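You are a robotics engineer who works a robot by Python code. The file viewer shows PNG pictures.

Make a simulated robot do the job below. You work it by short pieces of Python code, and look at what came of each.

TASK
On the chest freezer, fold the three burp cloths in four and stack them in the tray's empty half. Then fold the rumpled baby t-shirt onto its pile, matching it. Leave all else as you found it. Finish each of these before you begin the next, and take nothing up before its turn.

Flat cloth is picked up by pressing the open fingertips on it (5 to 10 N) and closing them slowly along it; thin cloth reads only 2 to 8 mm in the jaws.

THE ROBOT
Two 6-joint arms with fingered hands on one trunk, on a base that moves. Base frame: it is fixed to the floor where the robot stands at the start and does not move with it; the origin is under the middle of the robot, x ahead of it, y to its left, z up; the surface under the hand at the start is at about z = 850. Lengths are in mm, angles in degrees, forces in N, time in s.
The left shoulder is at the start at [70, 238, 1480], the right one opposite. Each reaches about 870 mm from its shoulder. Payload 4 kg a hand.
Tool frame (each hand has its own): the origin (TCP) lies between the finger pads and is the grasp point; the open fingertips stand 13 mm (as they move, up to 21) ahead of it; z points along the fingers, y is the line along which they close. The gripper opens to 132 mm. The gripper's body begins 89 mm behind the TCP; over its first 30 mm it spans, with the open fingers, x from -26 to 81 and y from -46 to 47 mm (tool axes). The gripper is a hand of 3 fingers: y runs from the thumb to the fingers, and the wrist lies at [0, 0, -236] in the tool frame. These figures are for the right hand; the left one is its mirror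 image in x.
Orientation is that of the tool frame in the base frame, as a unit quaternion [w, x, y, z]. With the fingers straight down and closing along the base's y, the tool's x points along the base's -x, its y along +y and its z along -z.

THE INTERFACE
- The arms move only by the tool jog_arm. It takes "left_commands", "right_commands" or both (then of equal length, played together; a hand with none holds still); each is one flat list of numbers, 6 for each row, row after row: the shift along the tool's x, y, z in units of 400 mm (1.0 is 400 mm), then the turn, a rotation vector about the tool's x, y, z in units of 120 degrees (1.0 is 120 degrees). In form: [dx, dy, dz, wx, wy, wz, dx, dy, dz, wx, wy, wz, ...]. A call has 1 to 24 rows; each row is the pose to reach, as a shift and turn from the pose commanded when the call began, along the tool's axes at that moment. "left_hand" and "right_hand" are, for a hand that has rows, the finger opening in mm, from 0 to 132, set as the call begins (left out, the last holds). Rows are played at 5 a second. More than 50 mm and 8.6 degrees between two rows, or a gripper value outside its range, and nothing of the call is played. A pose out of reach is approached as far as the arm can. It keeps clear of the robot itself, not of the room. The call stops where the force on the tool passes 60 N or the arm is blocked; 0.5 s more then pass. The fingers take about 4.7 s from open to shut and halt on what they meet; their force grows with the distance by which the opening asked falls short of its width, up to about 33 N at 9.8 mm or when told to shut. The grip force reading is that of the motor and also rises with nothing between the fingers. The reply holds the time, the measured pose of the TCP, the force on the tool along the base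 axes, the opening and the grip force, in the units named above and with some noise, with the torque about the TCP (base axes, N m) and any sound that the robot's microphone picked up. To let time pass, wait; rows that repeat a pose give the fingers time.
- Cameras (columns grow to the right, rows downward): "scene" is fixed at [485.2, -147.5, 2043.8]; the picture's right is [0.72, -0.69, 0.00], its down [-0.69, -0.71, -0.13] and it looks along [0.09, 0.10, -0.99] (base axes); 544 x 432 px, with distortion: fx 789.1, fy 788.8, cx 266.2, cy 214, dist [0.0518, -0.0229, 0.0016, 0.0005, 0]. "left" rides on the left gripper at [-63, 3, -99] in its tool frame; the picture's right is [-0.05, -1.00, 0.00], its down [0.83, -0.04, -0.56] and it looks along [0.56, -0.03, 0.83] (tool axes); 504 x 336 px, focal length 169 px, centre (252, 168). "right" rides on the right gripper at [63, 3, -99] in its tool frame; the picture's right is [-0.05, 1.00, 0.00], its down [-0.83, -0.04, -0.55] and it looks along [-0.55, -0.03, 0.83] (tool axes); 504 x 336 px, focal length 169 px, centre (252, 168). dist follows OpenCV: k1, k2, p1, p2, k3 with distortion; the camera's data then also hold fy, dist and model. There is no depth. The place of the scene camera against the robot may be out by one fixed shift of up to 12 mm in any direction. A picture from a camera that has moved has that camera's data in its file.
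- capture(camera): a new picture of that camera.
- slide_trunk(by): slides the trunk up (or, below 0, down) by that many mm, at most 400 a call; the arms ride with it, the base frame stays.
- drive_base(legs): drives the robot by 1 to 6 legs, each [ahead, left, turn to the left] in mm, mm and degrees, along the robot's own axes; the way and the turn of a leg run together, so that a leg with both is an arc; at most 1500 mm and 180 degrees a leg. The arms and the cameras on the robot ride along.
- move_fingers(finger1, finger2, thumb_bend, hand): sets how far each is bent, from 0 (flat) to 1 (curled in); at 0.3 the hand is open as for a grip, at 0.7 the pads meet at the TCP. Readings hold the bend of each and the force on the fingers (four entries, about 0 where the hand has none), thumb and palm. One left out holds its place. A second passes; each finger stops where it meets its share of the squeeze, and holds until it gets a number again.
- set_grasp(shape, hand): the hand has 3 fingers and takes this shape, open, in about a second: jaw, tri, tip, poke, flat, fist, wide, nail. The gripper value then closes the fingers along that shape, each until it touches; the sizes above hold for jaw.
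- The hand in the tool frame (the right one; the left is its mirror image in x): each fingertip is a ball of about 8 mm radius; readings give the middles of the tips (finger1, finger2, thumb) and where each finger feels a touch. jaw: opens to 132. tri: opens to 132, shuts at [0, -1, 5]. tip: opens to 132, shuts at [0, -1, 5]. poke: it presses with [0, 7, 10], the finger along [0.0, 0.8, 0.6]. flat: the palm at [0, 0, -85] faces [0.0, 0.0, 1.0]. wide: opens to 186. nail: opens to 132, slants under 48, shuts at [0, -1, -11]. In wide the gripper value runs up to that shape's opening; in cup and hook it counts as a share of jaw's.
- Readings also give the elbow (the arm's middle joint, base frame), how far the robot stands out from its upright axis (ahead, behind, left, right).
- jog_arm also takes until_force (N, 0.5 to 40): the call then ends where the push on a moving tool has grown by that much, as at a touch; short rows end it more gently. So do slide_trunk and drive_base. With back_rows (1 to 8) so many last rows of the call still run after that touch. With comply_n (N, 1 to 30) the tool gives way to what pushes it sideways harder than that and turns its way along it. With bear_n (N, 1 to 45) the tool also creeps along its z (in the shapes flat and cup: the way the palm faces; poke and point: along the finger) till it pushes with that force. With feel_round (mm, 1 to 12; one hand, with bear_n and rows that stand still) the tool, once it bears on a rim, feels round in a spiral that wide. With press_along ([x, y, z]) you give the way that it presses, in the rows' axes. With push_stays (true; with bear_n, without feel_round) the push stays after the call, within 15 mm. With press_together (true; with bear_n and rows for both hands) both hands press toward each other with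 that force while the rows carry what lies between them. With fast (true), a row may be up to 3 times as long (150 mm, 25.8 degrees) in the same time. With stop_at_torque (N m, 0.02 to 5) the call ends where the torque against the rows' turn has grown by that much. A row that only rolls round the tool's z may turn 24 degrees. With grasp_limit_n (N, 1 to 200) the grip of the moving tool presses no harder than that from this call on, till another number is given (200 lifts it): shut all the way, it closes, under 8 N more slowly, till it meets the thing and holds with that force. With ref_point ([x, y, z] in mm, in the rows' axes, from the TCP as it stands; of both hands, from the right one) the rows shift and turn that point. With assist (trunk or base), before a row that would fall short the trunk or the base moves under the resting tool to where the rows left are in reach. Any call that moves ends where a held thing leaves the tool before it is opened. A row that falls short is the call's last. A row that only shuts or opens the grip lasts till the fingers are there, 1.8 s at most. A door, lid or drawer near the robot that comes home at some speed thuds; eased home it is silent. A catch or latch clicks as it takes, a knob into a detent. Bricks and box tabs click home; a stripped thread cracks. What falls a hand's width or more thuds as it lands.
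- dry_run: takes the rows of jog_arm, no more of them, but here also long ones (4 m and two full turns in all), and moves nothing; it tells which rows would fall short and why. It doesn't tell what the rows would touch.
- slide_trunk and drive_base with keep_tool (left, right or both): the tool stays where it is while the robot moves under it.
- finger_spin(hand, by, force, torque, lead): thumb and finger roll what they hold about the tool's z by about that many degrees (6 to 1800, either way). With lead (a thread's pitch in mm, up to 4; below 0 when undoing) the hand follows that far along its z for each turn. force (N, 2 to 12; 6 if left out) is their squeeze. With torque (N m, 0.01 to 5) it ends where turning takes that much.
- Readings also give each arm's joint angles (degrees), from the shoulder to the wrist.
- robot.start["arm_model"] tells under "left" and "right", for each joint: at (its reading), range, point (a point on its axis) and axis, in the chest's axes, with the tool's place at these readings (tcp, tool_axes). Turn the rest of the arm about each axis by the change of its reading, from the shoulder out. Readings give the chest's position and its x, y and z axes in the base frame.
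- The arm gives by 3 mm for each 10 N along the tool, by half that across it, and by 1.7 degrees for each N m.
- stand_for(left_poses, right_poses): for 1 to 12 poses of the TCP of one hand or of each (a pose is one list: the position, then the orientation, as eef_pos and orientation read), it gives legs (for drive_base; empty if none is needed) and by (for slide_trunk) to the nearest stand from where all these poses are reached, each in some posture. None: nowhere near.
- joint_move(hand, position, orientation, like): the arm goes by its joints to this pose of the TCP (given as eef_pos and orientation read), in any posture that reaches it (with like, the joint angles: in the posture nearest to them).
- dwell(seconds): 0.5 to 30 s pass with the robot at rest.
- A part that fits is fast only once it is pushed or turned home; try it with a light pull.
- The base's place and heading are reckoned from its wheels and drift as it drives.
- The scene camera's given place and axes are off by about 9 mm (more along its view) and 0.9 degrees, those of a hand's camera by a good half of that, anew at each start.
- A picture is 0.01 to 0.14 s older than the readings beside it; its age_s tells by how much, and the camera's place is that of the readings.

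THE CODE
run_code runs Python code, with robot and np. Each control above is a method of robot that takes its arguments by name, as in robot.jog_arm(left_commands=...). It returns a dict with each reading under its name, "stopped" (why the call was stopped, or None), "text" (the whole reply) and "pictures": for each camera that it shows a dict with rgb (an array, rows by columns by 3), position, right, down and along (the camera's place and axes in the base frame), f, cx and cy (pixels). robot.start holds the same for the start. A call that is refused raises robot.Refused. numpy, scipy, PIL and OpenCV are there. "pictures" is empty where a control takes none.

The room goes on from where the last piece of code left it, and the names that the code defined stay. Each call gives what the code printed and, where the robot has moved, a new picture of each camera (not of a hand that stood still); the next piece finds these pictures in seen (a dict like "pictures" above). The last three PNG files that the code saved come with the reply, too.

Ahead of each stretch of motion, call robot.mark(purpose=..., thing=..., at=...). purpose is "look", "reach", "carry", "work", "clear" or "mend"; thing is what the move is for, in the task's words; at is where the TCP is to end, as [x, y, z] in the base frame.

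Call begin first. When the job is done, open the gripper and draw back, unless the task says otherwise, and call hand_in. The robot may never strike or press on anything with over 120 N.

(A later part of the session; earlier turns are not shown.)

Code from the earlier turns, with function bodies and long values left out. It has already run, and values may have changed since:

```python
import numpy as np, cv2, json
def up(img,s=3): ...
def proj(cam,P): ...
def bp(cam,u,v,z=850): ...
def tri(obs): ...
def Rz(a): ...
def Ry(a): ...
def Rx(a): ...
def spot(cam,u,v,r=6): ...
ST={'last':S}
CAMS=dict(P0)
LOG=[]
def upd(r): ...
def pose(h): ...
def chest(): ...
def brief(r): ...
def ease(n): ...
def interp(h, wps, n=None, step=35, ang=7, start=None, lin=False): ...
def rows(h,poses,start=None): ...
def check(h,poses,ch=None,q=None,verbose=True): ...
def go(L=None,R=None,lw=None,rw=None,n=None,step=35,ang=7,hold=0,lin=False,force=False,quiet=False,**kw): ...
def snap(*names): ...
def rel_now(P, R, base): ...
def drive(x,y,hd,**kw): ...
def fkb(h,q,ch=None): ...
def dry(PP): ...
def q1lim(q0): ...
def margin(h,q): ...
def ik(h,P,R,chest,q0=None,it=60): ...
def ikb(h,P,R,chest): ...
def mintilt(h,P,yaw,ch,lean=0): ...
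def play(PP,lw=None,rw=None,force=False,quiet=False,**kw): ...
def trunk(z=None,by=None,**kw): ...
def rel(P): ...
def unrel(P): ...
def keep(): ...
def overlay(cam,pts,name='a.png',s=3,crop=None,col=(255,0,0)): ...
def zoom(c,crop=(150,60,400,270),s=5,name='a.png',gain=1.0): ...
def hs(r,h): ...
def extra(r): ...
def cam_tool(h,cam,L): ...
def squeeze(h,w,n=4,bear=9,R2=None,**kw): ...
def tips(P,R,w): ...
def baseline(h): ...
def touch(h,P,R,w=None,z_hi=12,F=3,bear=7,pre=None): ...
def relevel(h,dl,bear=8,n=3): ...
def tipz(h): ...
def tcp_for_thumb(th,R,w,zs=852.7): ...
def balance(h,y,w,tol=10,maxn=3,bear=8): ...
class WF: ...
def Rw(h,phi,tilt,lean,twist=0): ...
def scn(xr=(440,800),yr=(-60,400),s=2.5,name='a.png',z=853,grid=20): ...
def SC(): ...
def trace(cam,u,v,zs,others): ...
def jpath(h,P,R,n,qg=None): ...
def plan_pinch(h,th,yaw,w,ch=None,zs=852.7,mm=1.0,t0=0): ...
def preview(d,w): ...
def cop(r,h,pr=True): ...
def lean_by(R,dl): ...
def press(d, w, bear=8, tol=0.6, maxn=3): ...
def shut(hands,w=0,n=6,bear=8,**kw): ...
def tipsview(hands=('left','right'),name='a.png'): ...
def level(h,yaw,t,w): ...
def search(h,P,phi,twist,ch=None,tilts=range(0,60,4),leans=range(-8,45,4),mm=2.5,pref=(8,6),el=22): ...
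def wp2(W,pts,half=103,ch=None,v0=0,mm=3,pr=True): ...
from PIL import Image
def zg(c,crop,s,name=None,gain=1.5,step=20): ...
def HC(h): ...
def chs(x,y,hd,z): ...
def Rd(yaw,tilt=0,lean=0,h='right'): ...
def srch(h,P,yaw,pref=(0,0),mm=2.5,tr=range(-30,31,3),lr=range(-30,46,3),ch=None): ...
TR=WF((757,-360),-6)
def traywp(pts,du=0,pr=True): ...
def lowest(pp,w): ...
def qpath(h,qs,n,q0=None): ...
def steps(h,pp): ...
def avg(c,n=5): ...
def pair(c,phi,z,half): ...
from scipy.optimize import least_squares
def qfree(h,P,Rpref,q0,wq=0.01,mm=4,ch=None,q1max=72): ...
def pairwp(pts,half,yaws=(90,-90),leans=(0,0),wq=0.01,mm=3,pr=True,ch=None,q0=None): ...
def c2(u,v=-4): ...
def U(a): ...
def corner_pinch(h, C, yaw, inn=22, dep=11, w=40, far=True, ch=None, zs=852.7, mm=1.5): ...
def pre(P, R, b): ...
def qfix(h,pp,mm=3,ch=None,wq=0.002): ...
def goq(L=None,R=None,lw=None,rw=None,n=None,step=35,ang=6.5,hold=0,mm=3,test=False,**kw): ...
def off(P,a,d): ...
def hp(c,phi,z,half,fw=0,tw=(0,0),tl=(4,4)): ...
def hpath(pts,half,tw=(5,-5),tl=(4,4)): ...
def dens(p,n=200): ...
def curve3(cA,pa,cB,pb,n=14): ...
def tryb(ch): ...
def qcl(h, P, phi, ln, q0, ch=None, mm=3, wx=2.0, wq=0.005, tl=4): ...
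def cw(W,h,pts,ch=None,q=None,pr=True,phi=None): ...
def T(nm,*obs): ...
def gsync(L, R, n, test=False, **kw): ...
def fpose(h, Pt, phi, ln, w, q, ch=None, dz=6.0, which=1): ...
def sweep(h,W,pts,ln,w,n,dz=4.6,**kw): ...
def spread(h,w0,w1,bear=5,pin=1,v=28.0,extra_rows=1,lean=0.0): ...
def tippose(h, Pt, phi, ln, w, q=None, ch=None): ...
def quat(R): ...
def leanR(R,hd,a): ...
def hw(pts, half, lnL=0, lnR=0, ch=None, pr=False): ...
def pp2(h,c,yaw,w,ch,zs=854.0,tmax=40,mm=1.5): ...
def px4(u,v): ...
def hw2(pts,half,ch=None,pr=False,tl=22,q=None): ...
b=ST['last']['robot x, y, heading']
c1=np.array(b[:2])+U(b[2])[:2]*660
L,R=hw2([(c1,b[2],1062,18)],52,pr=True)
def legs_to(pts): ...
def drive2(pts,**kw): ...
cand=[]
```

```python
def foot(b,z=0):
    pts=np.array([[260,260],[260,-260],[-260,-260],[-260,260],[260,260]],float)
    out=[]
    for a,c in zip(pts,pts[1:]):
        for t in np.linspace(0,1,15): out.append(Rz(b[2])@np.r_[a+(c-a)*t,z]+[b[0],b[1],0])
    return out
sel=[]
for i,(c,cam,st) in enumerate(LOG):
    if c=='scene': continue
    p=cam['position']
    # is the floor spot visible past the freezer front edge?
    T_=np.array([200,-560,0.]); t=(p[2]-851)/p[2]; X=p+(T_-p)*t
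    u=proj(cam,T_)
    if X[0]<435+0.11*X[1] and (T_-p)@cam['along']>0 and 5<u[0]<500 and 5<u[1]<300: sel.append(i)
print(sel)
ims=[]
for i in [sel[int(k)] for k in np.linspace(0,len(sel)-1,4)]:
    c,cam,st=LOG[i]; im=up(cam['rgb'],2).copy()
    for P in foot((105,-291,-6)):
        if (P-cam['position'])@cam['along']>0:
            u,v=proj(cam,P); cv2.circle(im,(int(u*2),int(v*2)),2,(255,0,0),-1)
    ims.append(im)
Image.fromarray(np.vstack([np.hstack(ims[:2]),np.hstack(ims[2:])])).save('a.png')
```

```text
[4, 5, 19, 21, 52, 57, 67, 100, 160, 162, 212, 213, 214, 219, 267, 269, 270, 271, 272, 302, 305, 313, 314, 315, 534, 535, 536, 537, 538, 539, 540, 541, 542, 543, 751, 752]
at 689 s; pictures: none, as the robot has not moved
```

View /workdir/runs/start0/a.png

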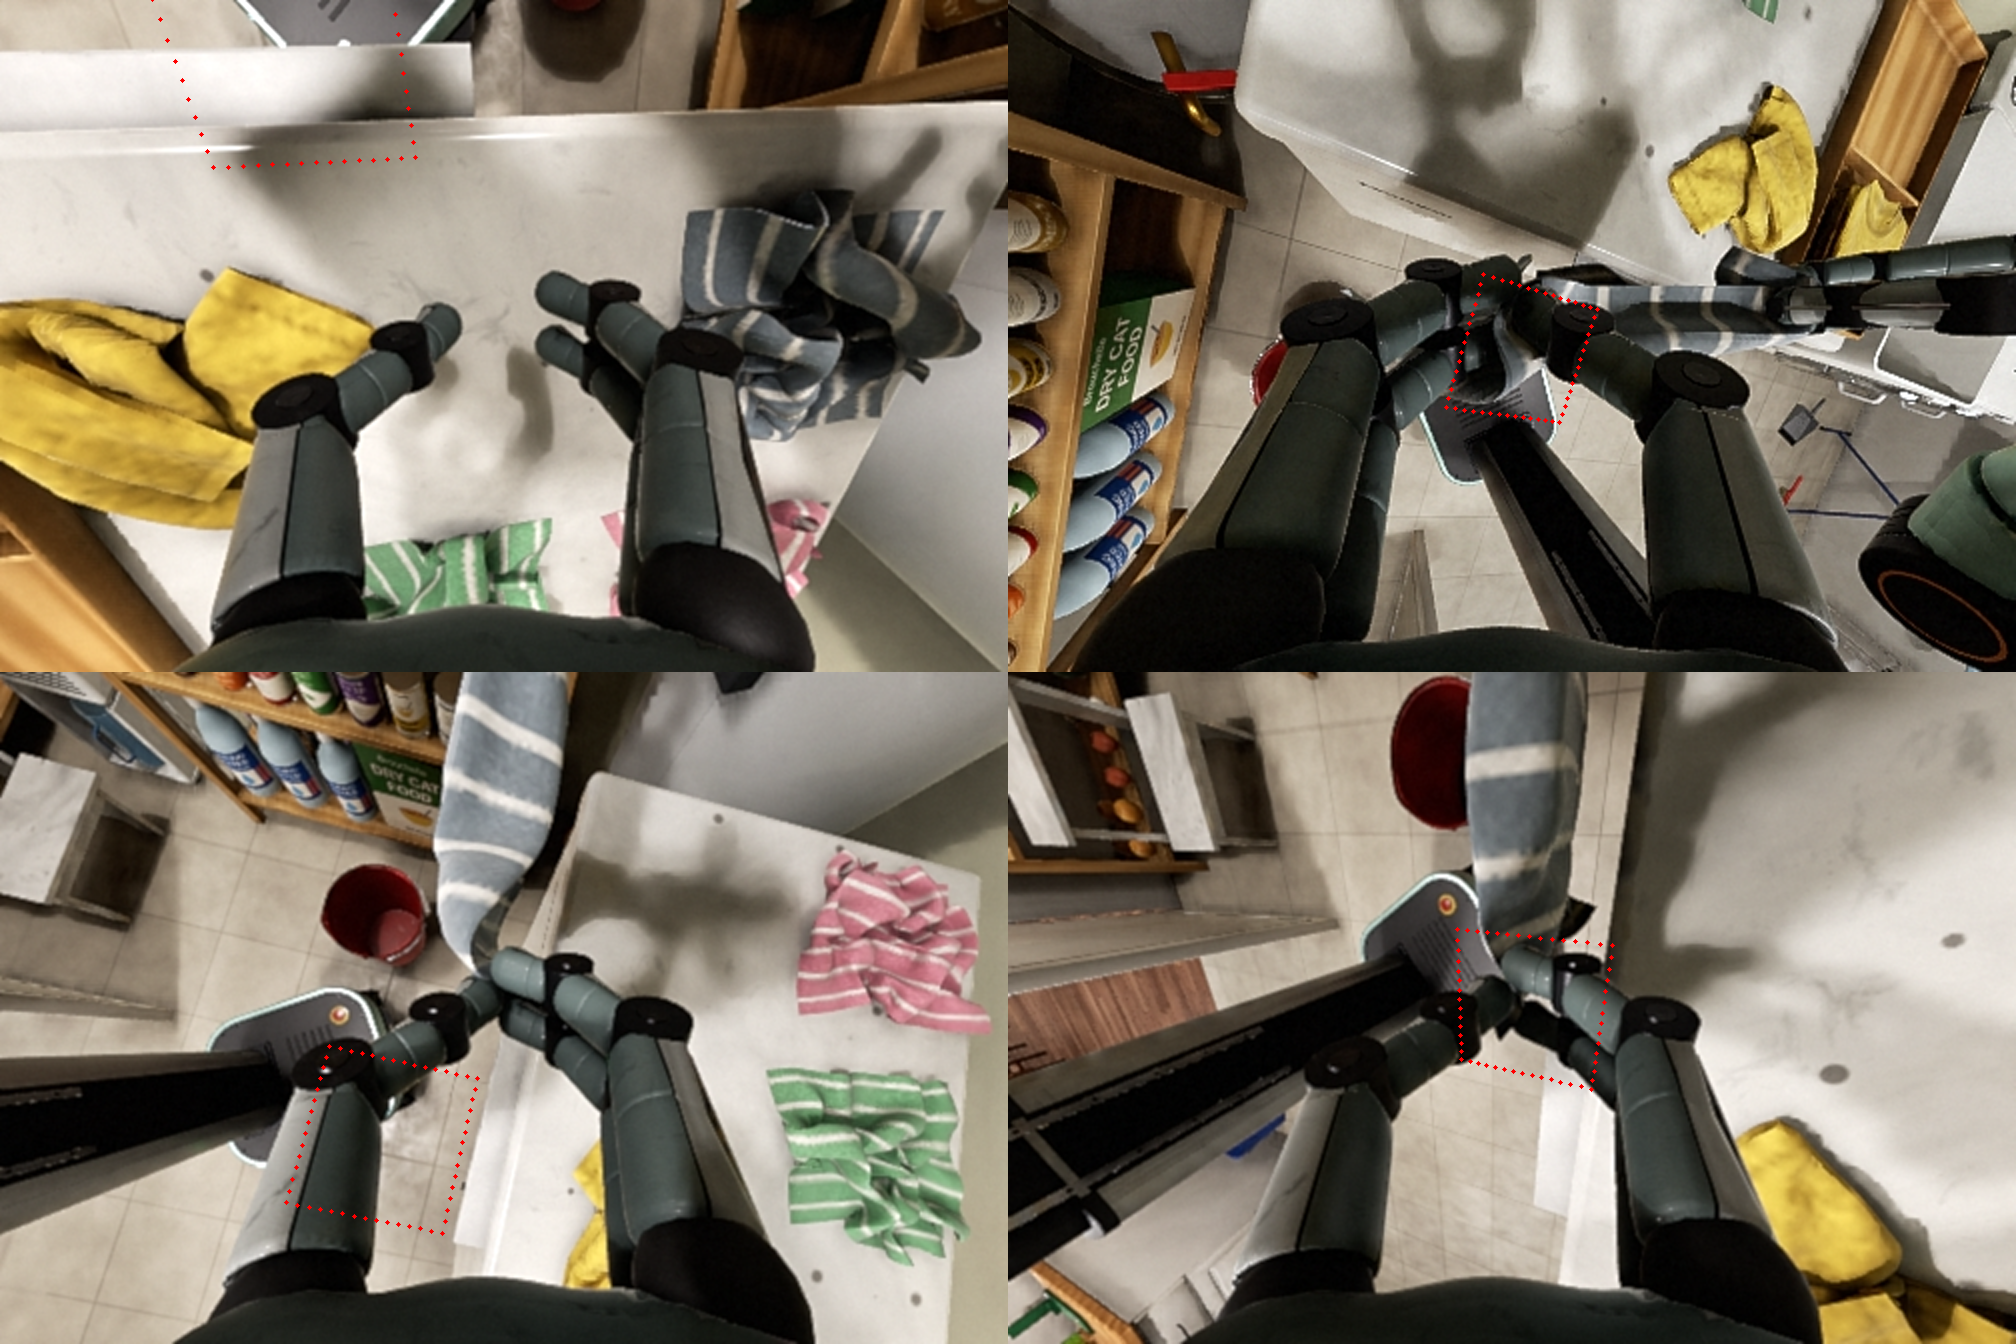

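```python
r=drive2([(80,-185,8),(105,-291,-6)])
avg('scene',3);avg('left',3);avg('right',3)
ims=[]
for h in ('left','right'):
    im=up(CAMS[h]['rgb'],2).copy(); im=(255*(im/255.)**(1/1.3)).astype(np.uint8)
    for v in np.linspace(-104,104,15):
        for P in (TR.p(v,104,883),TR.p(v,-104,883),TR.p(104,v,883),TR.p(-104,v,883)):
            u,vv=proj(HC(h),P); cv2.circle(im,(int(u*2+1),int(vv*2+1)),2,(255,0,0),-1)
    ims.append(im)
Image.fromarray(np.hstack(ims)).save('b.png')
```

```text
t 693.6 stopped None
  left [766.7, -300.8, 1062.3] F [0.0, -0.6, 0.3] w 4.9 gf 14.8 q [39.1, -12.5, 0.0, 73.7, 11.4, -94.2, 12.2]
  right [756.5, -404.9, 1061.6] F [0.3, 1.2, -0.3] w 8.0 gf 14.8 q [38.5, -12.2, 0.0, 74.5, 11.5, -93.9, 12.2]
[107.1, -285.3, -5.4] [110.6, -288.3, 1399.6] []
at 695 s; pictures: scene, right, left
```

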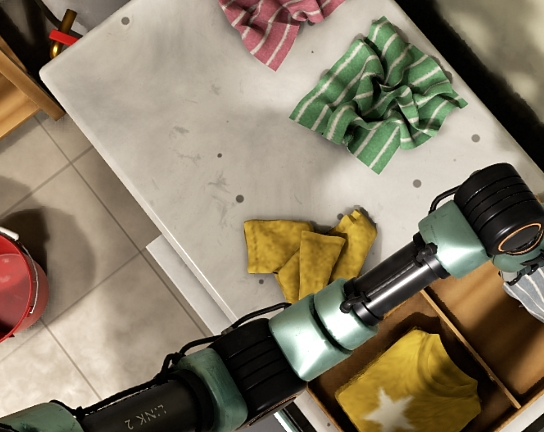

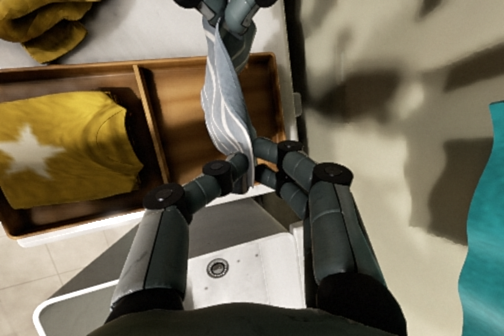

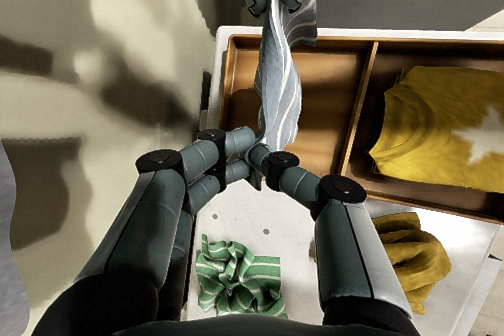

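View /workdir/runs/start0/b.png

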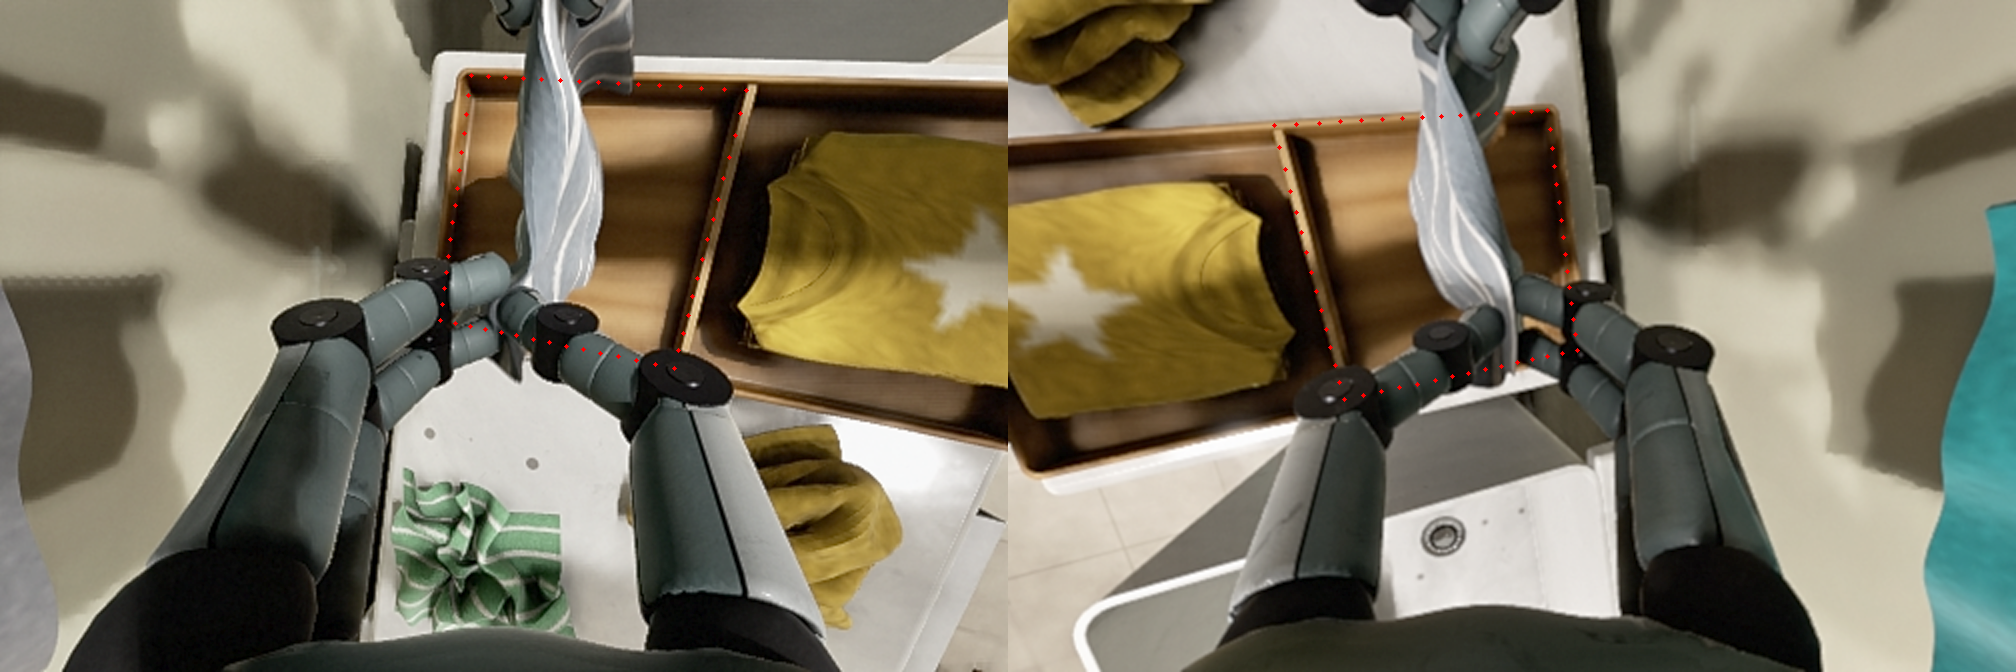

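```python
for uv in [(316,45),(296,42),(315,20),(290,60)]:
    print(uv,[np.round(TR.inv(bp(HC('left'),*uv,z))).tolist() for z in (930,945,970)])
a=zg(CAMS['left'],(230,0,340,170),6,None,1.5); b_=zg(CAMS['right'],(190,0,300,170),6,None,1.7)
c_=zg(CAMS['scene'],(470,240,544,354),9,None,1.3)[:1020]
Image.fromarray(np.hstack([a,b_,c_])).save('a.png')
print(TR.inv(pose('left')[0]),TR.inv(pose('right')[0]))
```

```text
(316, 45) [[-26.0, -77.0, 930.0], [-25.0, -69.0, 945.0], [-25.0, -57.0, 970.0]]
(296, 42) [[-0.0, -79.0, 930.0], [-1.0, -72.0, 945.0], [-4.0, -59.0, 970.0]]
(315, 20) [[-18.0, -105.0, 930.0], [-19.0, -96.0, 945.0], [-19.0, -81.0, 970.0]]
(290, 60) [[3.0, -57.0, 930.0], [2.0, -51.0, 945.0], [-1.0, -41.0, 970.0]]
[   3.45877736   59.8896223  1062.3       ] [   4.19606705  -44.70629733 1061.6       ]
at 695 s; pictures: a.png
```

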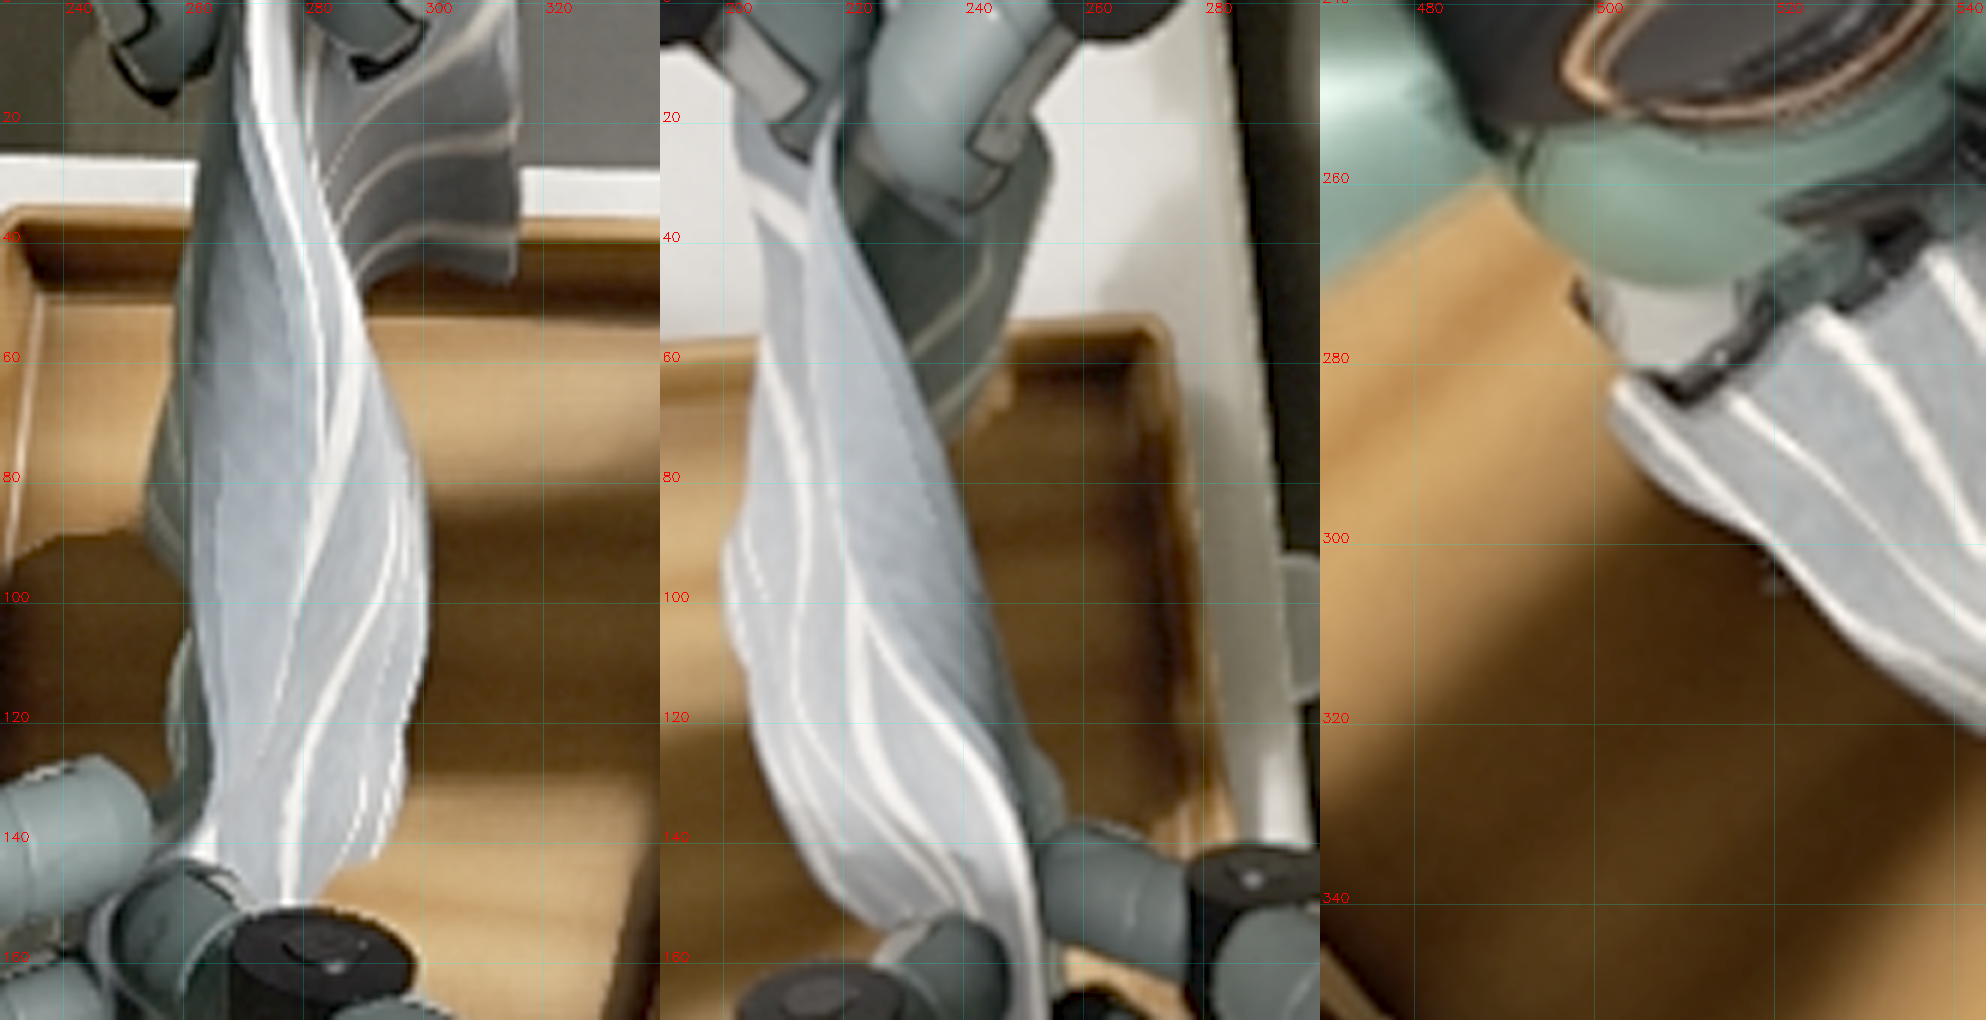

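```python
def tw(pts,du=0,half=52,pr=False,tl=22): return hw2([(TR.p(p[0],du,0),TR.phi,p[1],p[2]) for p in pts],half,pr=pr,tl=tl)
L,R=tw([(110,1040,35),(143,1015,42),(145,985,42),(110,978,40),(45,976,38)],du=2,pr=True)
robot.mark(purpose='carry',thing='blue burp cloth into the tray',at=[float(x) for x in R[-1][0]])
r=gsync(L,R,18)
avg('left',3);avg('right',3)
Image.fromarray(np.hstack([zg(CAMS['left'],(130,0,380,250),4,None,1.5),zg(CAMS['right'],(130,0,380,250),4,None,1.7)])).save('a.png')
```

```text
l [ 872. -318. 1040.] 0.0 [49, -11, 0, 47, 13, -61, 10] z [ 0.53 -0.37 -0.76] y [0.85 0.23 0.48]
r [ 861. -421. 1040.] 0.0 [47, -9, 0, 50, 14, -62, 10] z [ 0.53  0.37 -0.76] y [ 0.85 -0.23  0.48]
l [ 905. -321. 1015.] 0.0 [55, -10, 0, 28, 18, -42, 6] z [ 0.62 -0.37 -0.69] y [0.78 0.29 0.55]
r [ 894. -425. 1015.] 0.0 [52, -9, 0, 33, 18, -44, 7] z [ 0.62  0.37 -0.69] y [ 0.78 -0.29  0.55]
l [ 907. -321.  985.] 0.2 [50, -11, 0, 28, 15, -28, 7] z [ 0.73 -0.31 -0.61] y [0.68 0.33 0.66]
r [ 896. -425.  985.] 0.1 [51, -9, 0, 28, 18, -34, 5] z [ 0.68  0.33 -0.65] y [ 0.73 -0.31  0.61]
l [ 872. -318.  978.] 0.0 [46, -10, 0, 39, 16, -46, 6] z [ 0.6  -0.37 -0.71] y [0.8  0.27 0.53]
r [ 861. -421.  978.] 0.0 [44, -9, 0, 43, 17, -48, 7] z [ 0.59  0.37 -0.71] y [ 0.8  -0.27  0.53]
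l [ 807. -311.  976.] 0.0 [32, -10, 0, 63, 19, -61, 7] z [ 0.52 -0.45 -0.73] y [0.86 0.27 0.44]
r [ 797. -414.  976.] 0.0 [30, -10, 0, 66, 16, -61, 8] z [ 0.54  0.41 -0.73] y [ 0.84 -0.26  0.47]
dist [105, 104, 104, 104, 104, 104, 104, 104, 104, 104, 104, 104, 104, 104, 104, 104, 104, 104] (np.float64(22.0), np.float64(5.6)) (np.float64(22.0), np.float64(3.3)) low 960 960
NOTE ["left joints allow a turn about the tool's z of: [180.0, -160.0]", "right joints allow a turn about the tool's z of: [160.0, -180.0]"]
t 698.8 stopped None
  left [807.5, -310.2, 975.8] F [0.3, -0.4, 0.3] w 4.9 gf 15.2 q [31.4, -10.3, 0.0, 64.4, 19.0, -62.0, 7.1]
  right [797.0, -413.4, 975.2] F [0.4, 1.2, -0.1] w 7.8 gf 15.2 q [29.5, -10.1, 0.0, 67.4, 15.8, -61.6, 8.4]
at 700 s; pictures: scene, right, left, a.png
```

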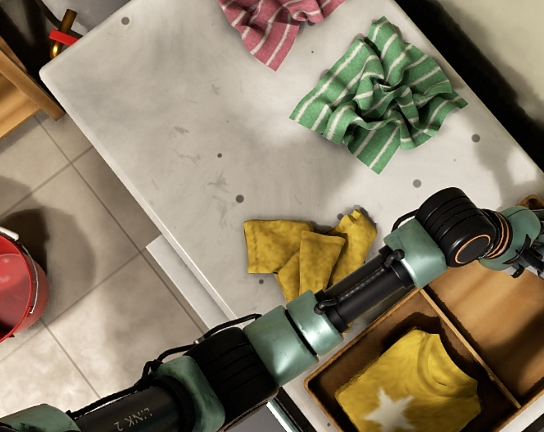

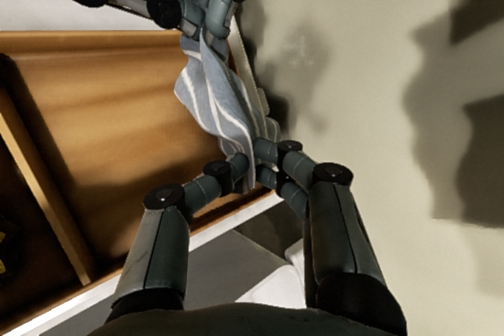

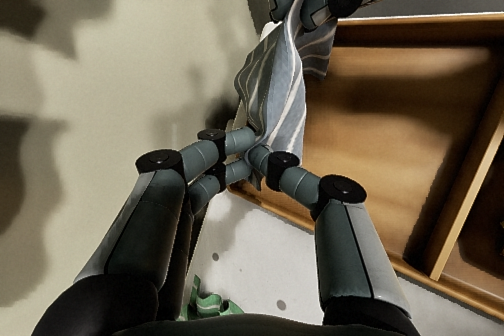

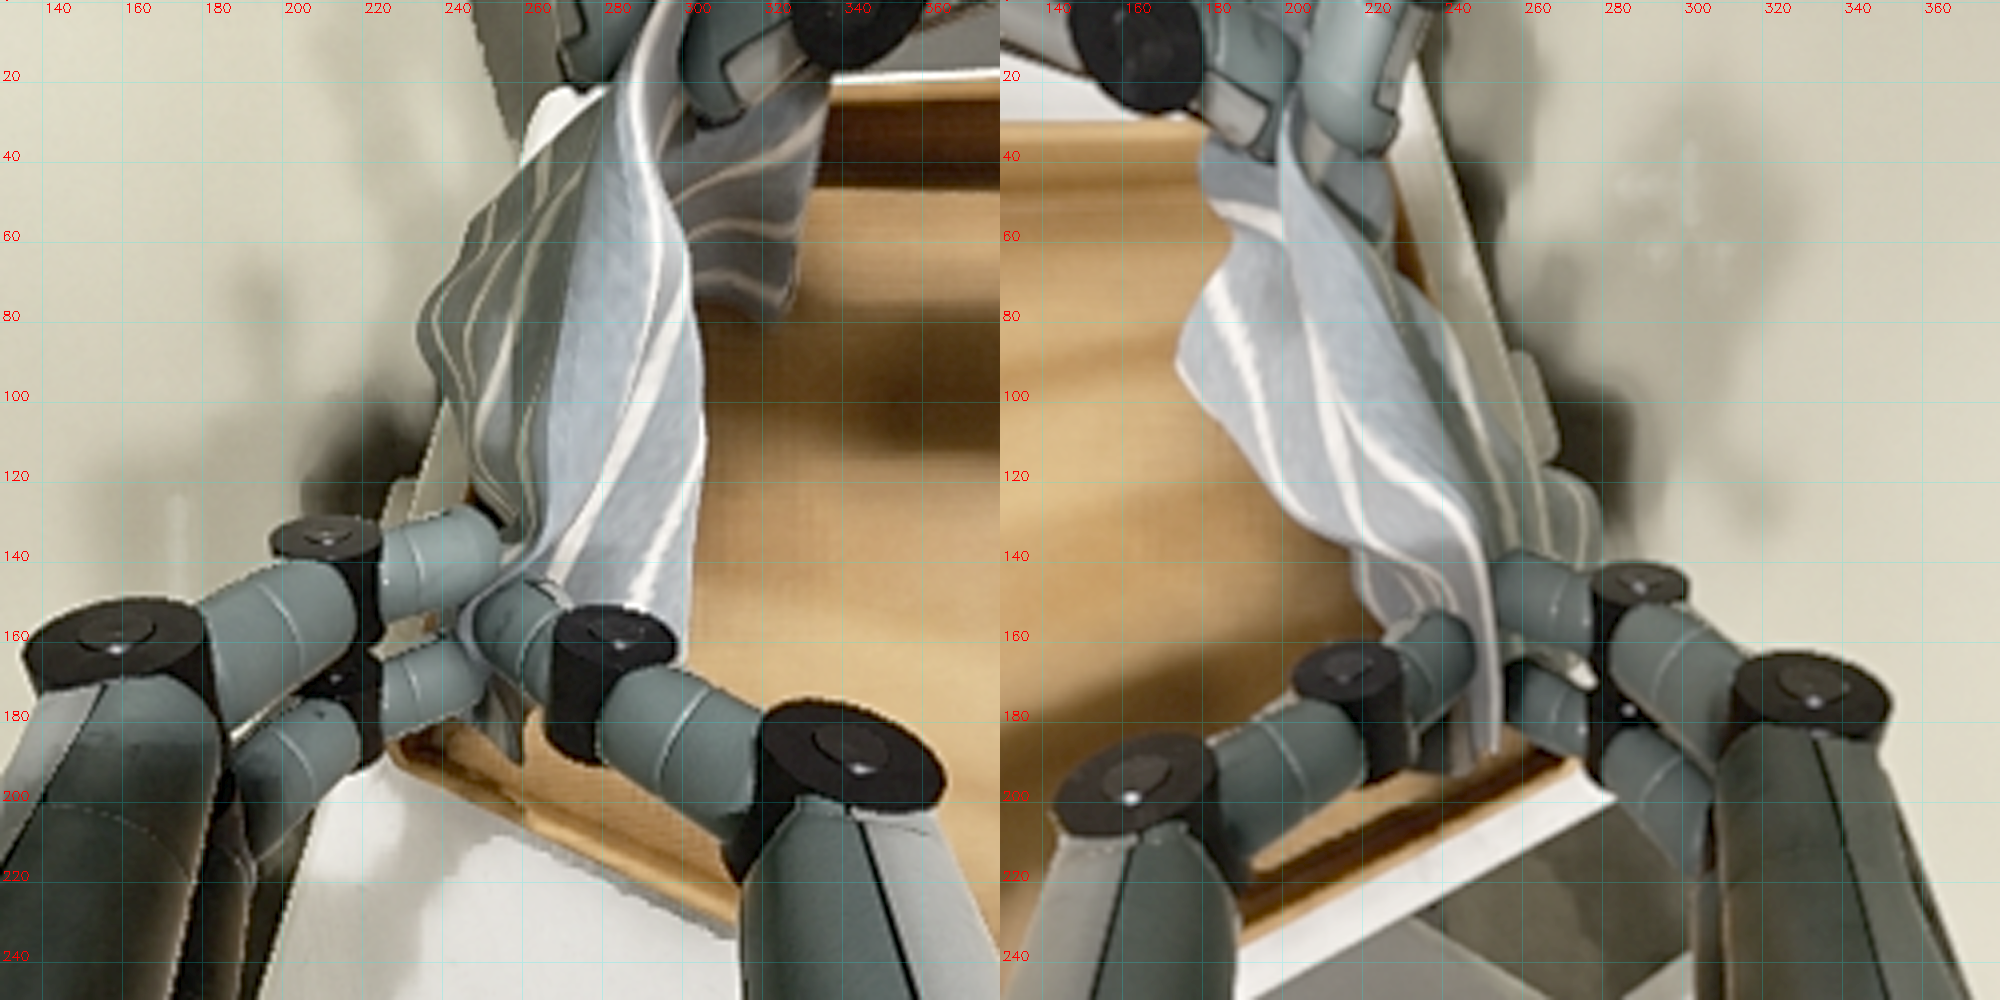

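```python
def qcl2(h,P,phi,ln,q0,ch=None,mm=3,wy=3.0,wq=0.003,tl=22,sk=0):
    ch=ch or chest(); idx=[0,1,3,4,5,6]; q0=np.array(q0,float); Rp=Rw(h,phi,tl,ln,0); s=1 if h=='left' else -1
    e2=np.r_[U(phi+90-s*sk)[:2],0]    # sk>0: the outer side of the cloth turns away from the robot
    e2=np.r_[U(phi+90-s*sk)[:2],0]
    def full(x): q=q0.copy(); q[idx]=x; return q
    def res(x):
        q=full(x); p,r=fkb(h,q,ch)
        return np.r_[(p-P)*6,57*(r[:,2]-Rp[:,2]),wy*57*(r[:,1]@e2),8*(r[:,1]-Rp[:,1]),np.sqrt(wq)*(q-q0)[idx],30*max(0,mm-margin(h,q)),10*max(0,28-q[3])]
    o=least_squares(res,q0[idx],max_nfev=150); q=full(o.x); p,r=fkb(h,q,ch)
    return q,p,r
def hw2(pts,half,ch=None,pr=False,tl=22,q=None,sk=0):
    out={'left':[],'right':[]}; q=q or {h:np.array(ST['last'][h+'_joint angles']) for h in out}
    for pt in pts:
        c,phi,z,ln=pt[:4]; t=pt[4] if len(pt)>4 else tl
        for h,P in zip(out,pair(c,phi,z,half)):
            q[h],p,r_=qcl2(h,P,phi,ln,q[h],ch,tl=t,sk=sk); out[h].append((P,r_))
            if pr: print(h[0],P.round(),round(np.linalg.norm(p-P),1),q[h].round().astype(int).tolist(),'z',(Rz(-phi)@r_[:,2]).round(2),'y',(Rz(-phi)@r_[:,1]).round(2))
    return out['left'],out['right']
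def tw(pts,du=0,half=52,pr=False,tl=22,sk=0): return hw2([(TR.p(p[0],du,0),TR.phi,p[1],p[2]) for p in pts],half,pr=pr,tl=tl,sk=sk)
def handgap(L,R):
    # least distance between the two hands' body boxes (sampled corners and edges)
    g=np.array([[x,y,z] for x in (81,) for y in np.linspace(-25,25,5) for z in np.linspace(-119,-89,4)]+[[28,y,z] for y in np.linspace(-46,47,5) for z in np.linspace(-90,0,4)],float)
    A=L[0]+(g*[-1,1,1])@L[1].T; B_=R[0]+g@R[1].T
    return np.linalg.norm(A[:,None]-B_[None],axis=2).min()
L,R=tw([(45,976,35),(15,975,30),(-30,925,30),(-65,880,25)],du=2,half=54,pr=True,tl=21,sk=5)
print([round(handgap(a,b)) for a,b in zip(L,R)],handgap(pose('left'),pose('right')))
```

```text
l [ 808. -309.  976.] 0.0 [34, -11, 0, 61, 16, -64, -12] z [ 0.49 -0.42 -0.76] y [ 0.82 -0.07  0.57]
r [ 796. -416.  976.] 0.0 [31, -10, 0, 65, 14, -63, -11] z [ 0.52  0.39 -0.77] y [0.81 0.07 0.58]
l [ 778. -306.  975.] 0.0 [32, -10, 0, 66, 18, -72, -10] z [ 0.4  -0.45 -0.8 ] y [ 0.88 -0.08  0.48]
r [ 766. -413.  975.] 0.0 [30, -10, 0, 70, 15, -72, -9] z [ 0.42  0.42 -0.81] y [0.87 0.08 0.49]
l [ 733. -301.  925.] 0.1 [24, -8, 0, 68, 25, -71, -15] z [ 0.34 -0.53 -0.78] y [ 0.89 -0.08  0.45]
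r [ 722. -409.  925.] 0.1 [22, -8, 0, 72, 23, -70, -13] z [ 0.37  0.49 -0.79] y [0.88 0.08 0.46]
l [ 698. -298.  880.] 0.1 [22, -8, 0, 64, 27, -71, -15] z [ 0.26 -0.54 -0.8 ] y [ 0.93 -0.08  0.36]
r [ 687. -405.  880.] 0.1 [17, -7, 0, 71, 26, -67, -16] z [ 0.34  0.51 -0.79] y [0.9  0.08 0.43]
[28, 36, 53, 53] 27.240097361563297
at 700 s; pictures: none, as the robot has not moved
```

```python
L,R=tw([(35,976,33)],du=2,half=54,tl=21,sk=5)
robot.mark(purpose='carry',thing='blue burp cloth into the tray',at=[float(x) for x in R[-1][0]])
r=gsync(L,R,5)
def look2(crop=(130,0,380,250),s=4):
    avg('left',3);avg('right',3)
    Image.fromarray(np.hstack([zg(CAMS['left'],crop,s,None,1.5),zg(CAMS['right'],crop,s,None,1.7)])).save('a.png')
look2()
```

```text
dist [104, 105, 106, 107, 108] (np.float64(2.5), np.float64(5.1)) (np.float64(2.7), np.float64(5.0)) low 959 959
NOTE ["left joints allow a turn about the tool's z of: [160.0, -180.0]", "right joints allow a turn about the tool's z of: [180.0, -160.0]"]
t 701.0 stopped None
  left [797.9, -308.6, 975.7] F [0.5, -2.3, 0.3] w 4.9 gf 14.7 q [32.5, -10.8, 0.0, 64.5, 15.9, -67.4, -10.8]
  right [785.8, -415.5, 976.7] F [0.1, 2.9, 0.1] w 7.6 gf 15.0 q [30.4, -10.3, 0.0, 68.4, 13.8, -67.4, -9.8]
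at 701 s; pictures: scene, right, left, a.png
```

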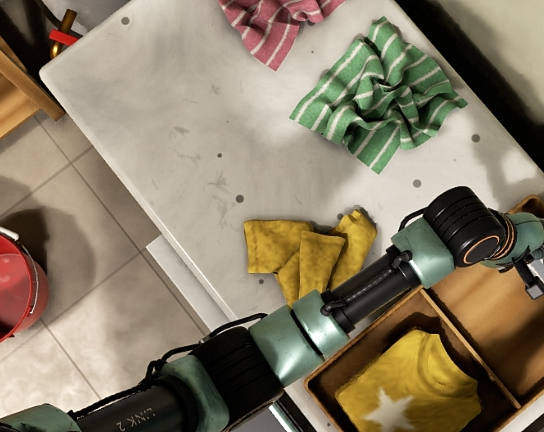

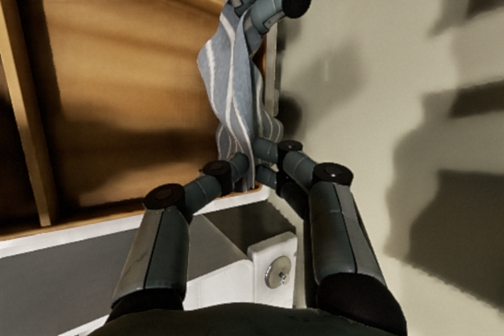

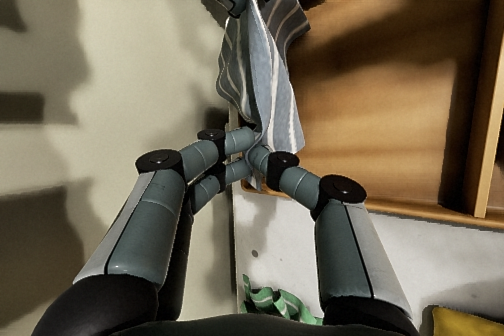

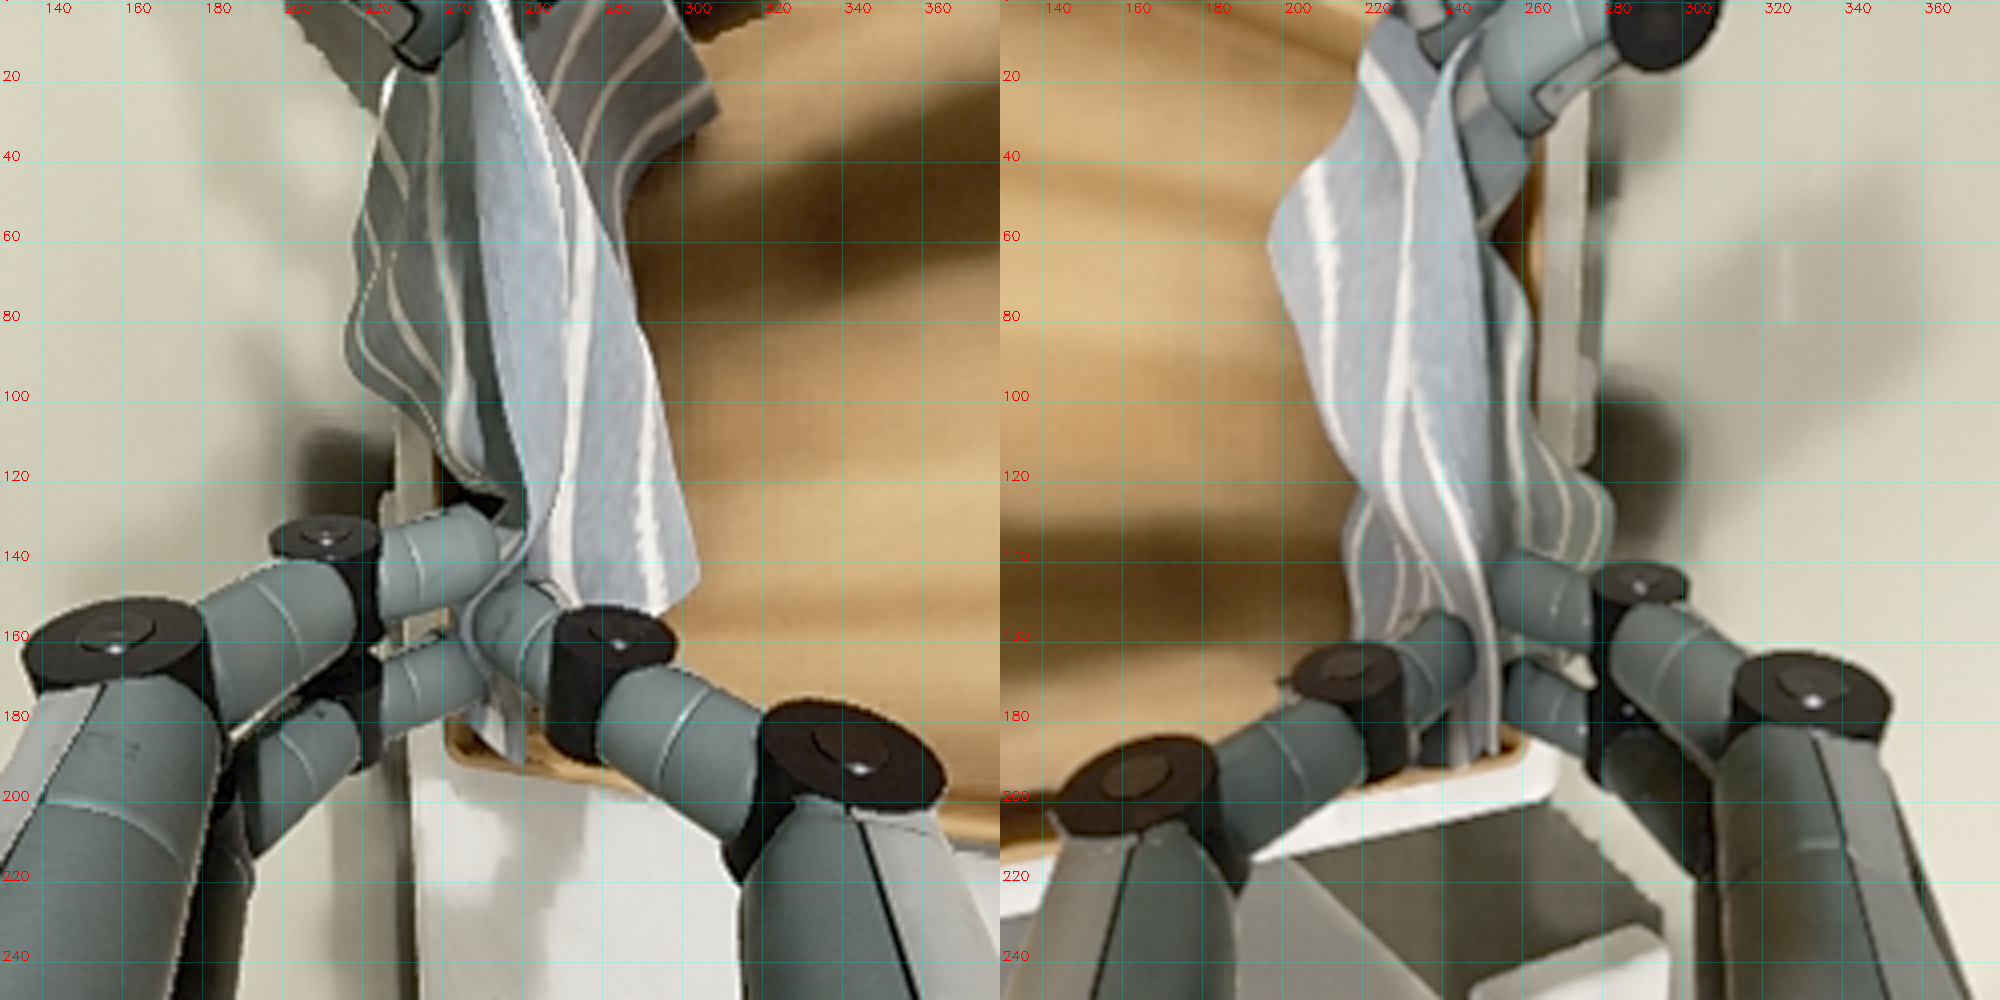

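```python
for h,uvs in (('left',[(309,28),(285,50),(304,143),(216,88)]),('right',[(197,58),(283,125),(214,140),(199,170)])):
    for uv in uvs: print(h,uv,[np.round(TR.inv(bp(HC(h),*uv,z))).tolist() for z in (860,885,910,935)])
p=tri([(HC('left'),304,143),(HC('right'),197,58)]); print(p)
print(HC('left')['position'],TR.inv(HC('left')['position']))
```

```text
left (309, 28) [[27.0, -81.0, 860.0], [21.0, -67.0, 885.0], [15.0, -52.0, 910.0], [9.0, -38.0, 935.0]]
left (285, 50) [[56.0, -65.0, 860.0], [47.0, -53.0, 885.0], [37.0, -41.0, 910.0], [28.0, -28.0, 935.0]]
left (304, 143) [[31.0, 49.0, 860.0], [24.0, 48.0, 885.0], [18.0, 47.0, 910.0], [11.0, 46.0, 935.0]]
left (216, 88) [[173.0, -40.0, 860.0], [150.0, -30.0, 885.0], [127.0, -21.0, 910.0], [104.0, -12.0, 935.0]]
right (197, 58) [[33.0, 54.0, 860.0], [26.0, 44.0, 885.0], [19.0, 34.0, 910.0], [11.0, 24.0, 935.0]]
right (283, 125) [[171.0, -13.0, 860.0], [147.0, -15.0, 885.0], [124.0, -18.0, 910.0], [101.0, -20.0, 935.0]]
right (214, 140) [[52.0, -38.0, 860.0], [42.0, -38.0, 885.0], [33.0, -37.0, 910.0], [24.0, -37.0, 935.0]]
right (199, 170) [[31.0, -77.0, 860.0], [24.0, -72.0, 885.0], [17.0, -66.0, 910.0], [10.0, -61.0, 935.0]]
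(array([ 789.95472196, -314.60783832,  873.56410287]), [0.8646514185142846, 0.8646514185144415])
[ 735.9 -316.6 1076. ] [ -25.5209473    40.95669968 1076.        ]
at 701 s; pictures: none, as the robot has not moved
```

```python
L,R=tw([(30,1008,22),(55,1003,22)],du=2,half=53.3,tl=20,sk=5,pr=True)
print([round(handgap(a,b)) for a,b in zip(L,R)])
robot.mark(purpose='carry',thing='blue burp cloth into the tray',at=[float(x) for x in R[-1][0]])
r=gsync(L,R,7); look2()
```

```text
l [ 793. -308. 1008.] 0.0 [40, -12, 0, 61, 10, -79, -3] z [ 0.33 -0.36 -0.87] y [ 0.92 -0.08  0.38]
r [ 781. -414. 1008.] 0.0 [38, -11, 0, 65, 9, -80, -3] z [ 0.35  0.34 -0.87] y [0.91 0.08 0.4 ]
l [ 817. -311. 1003.] 0.0 [45, -12, 0, 51, 10, -73, -3] z [ 0.35 -0.34 -0.87] y [ 0.91 -0.08  0.4 ]
r [ 806. -417. 1003.] 0.0 [44, -10, 0, 54, 11, -75, -3] z [ 0.35  0.34 -0.87] y [0.91 0.08 0.4 ]
[15, 12]
dist [107, 107, 107, 107, 107, 107, 107] (np.float64(11.4), np.float64(3.0)) (np.float64(11.0), np.float64(3.1)) low 968 969
NOTE ["left joints allow a turn about the tool's z of: [170.0, -170.0]", "right joints allow a turn about the tool's z of: [170.0, -160.0]"]
t 703.2 stopped None
  left [817.5, -310.3, 1003.4] F [-0.2, -2.1, 0.2] w 4.9 gf 15.1 q [43.9, -12.1, 0.0, 54.1, 9.0, -74.7, -3.1]
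  right [807.2, -417.0, 1002.8] F [0.0, 2.8, 0.1] w 7.6 gf 15.6 q [43.1, -10.5, 0.0, 55.6, 10.4, -75.5, -3.3]
at 704 s; pictures: scene, right, left, a.png
```

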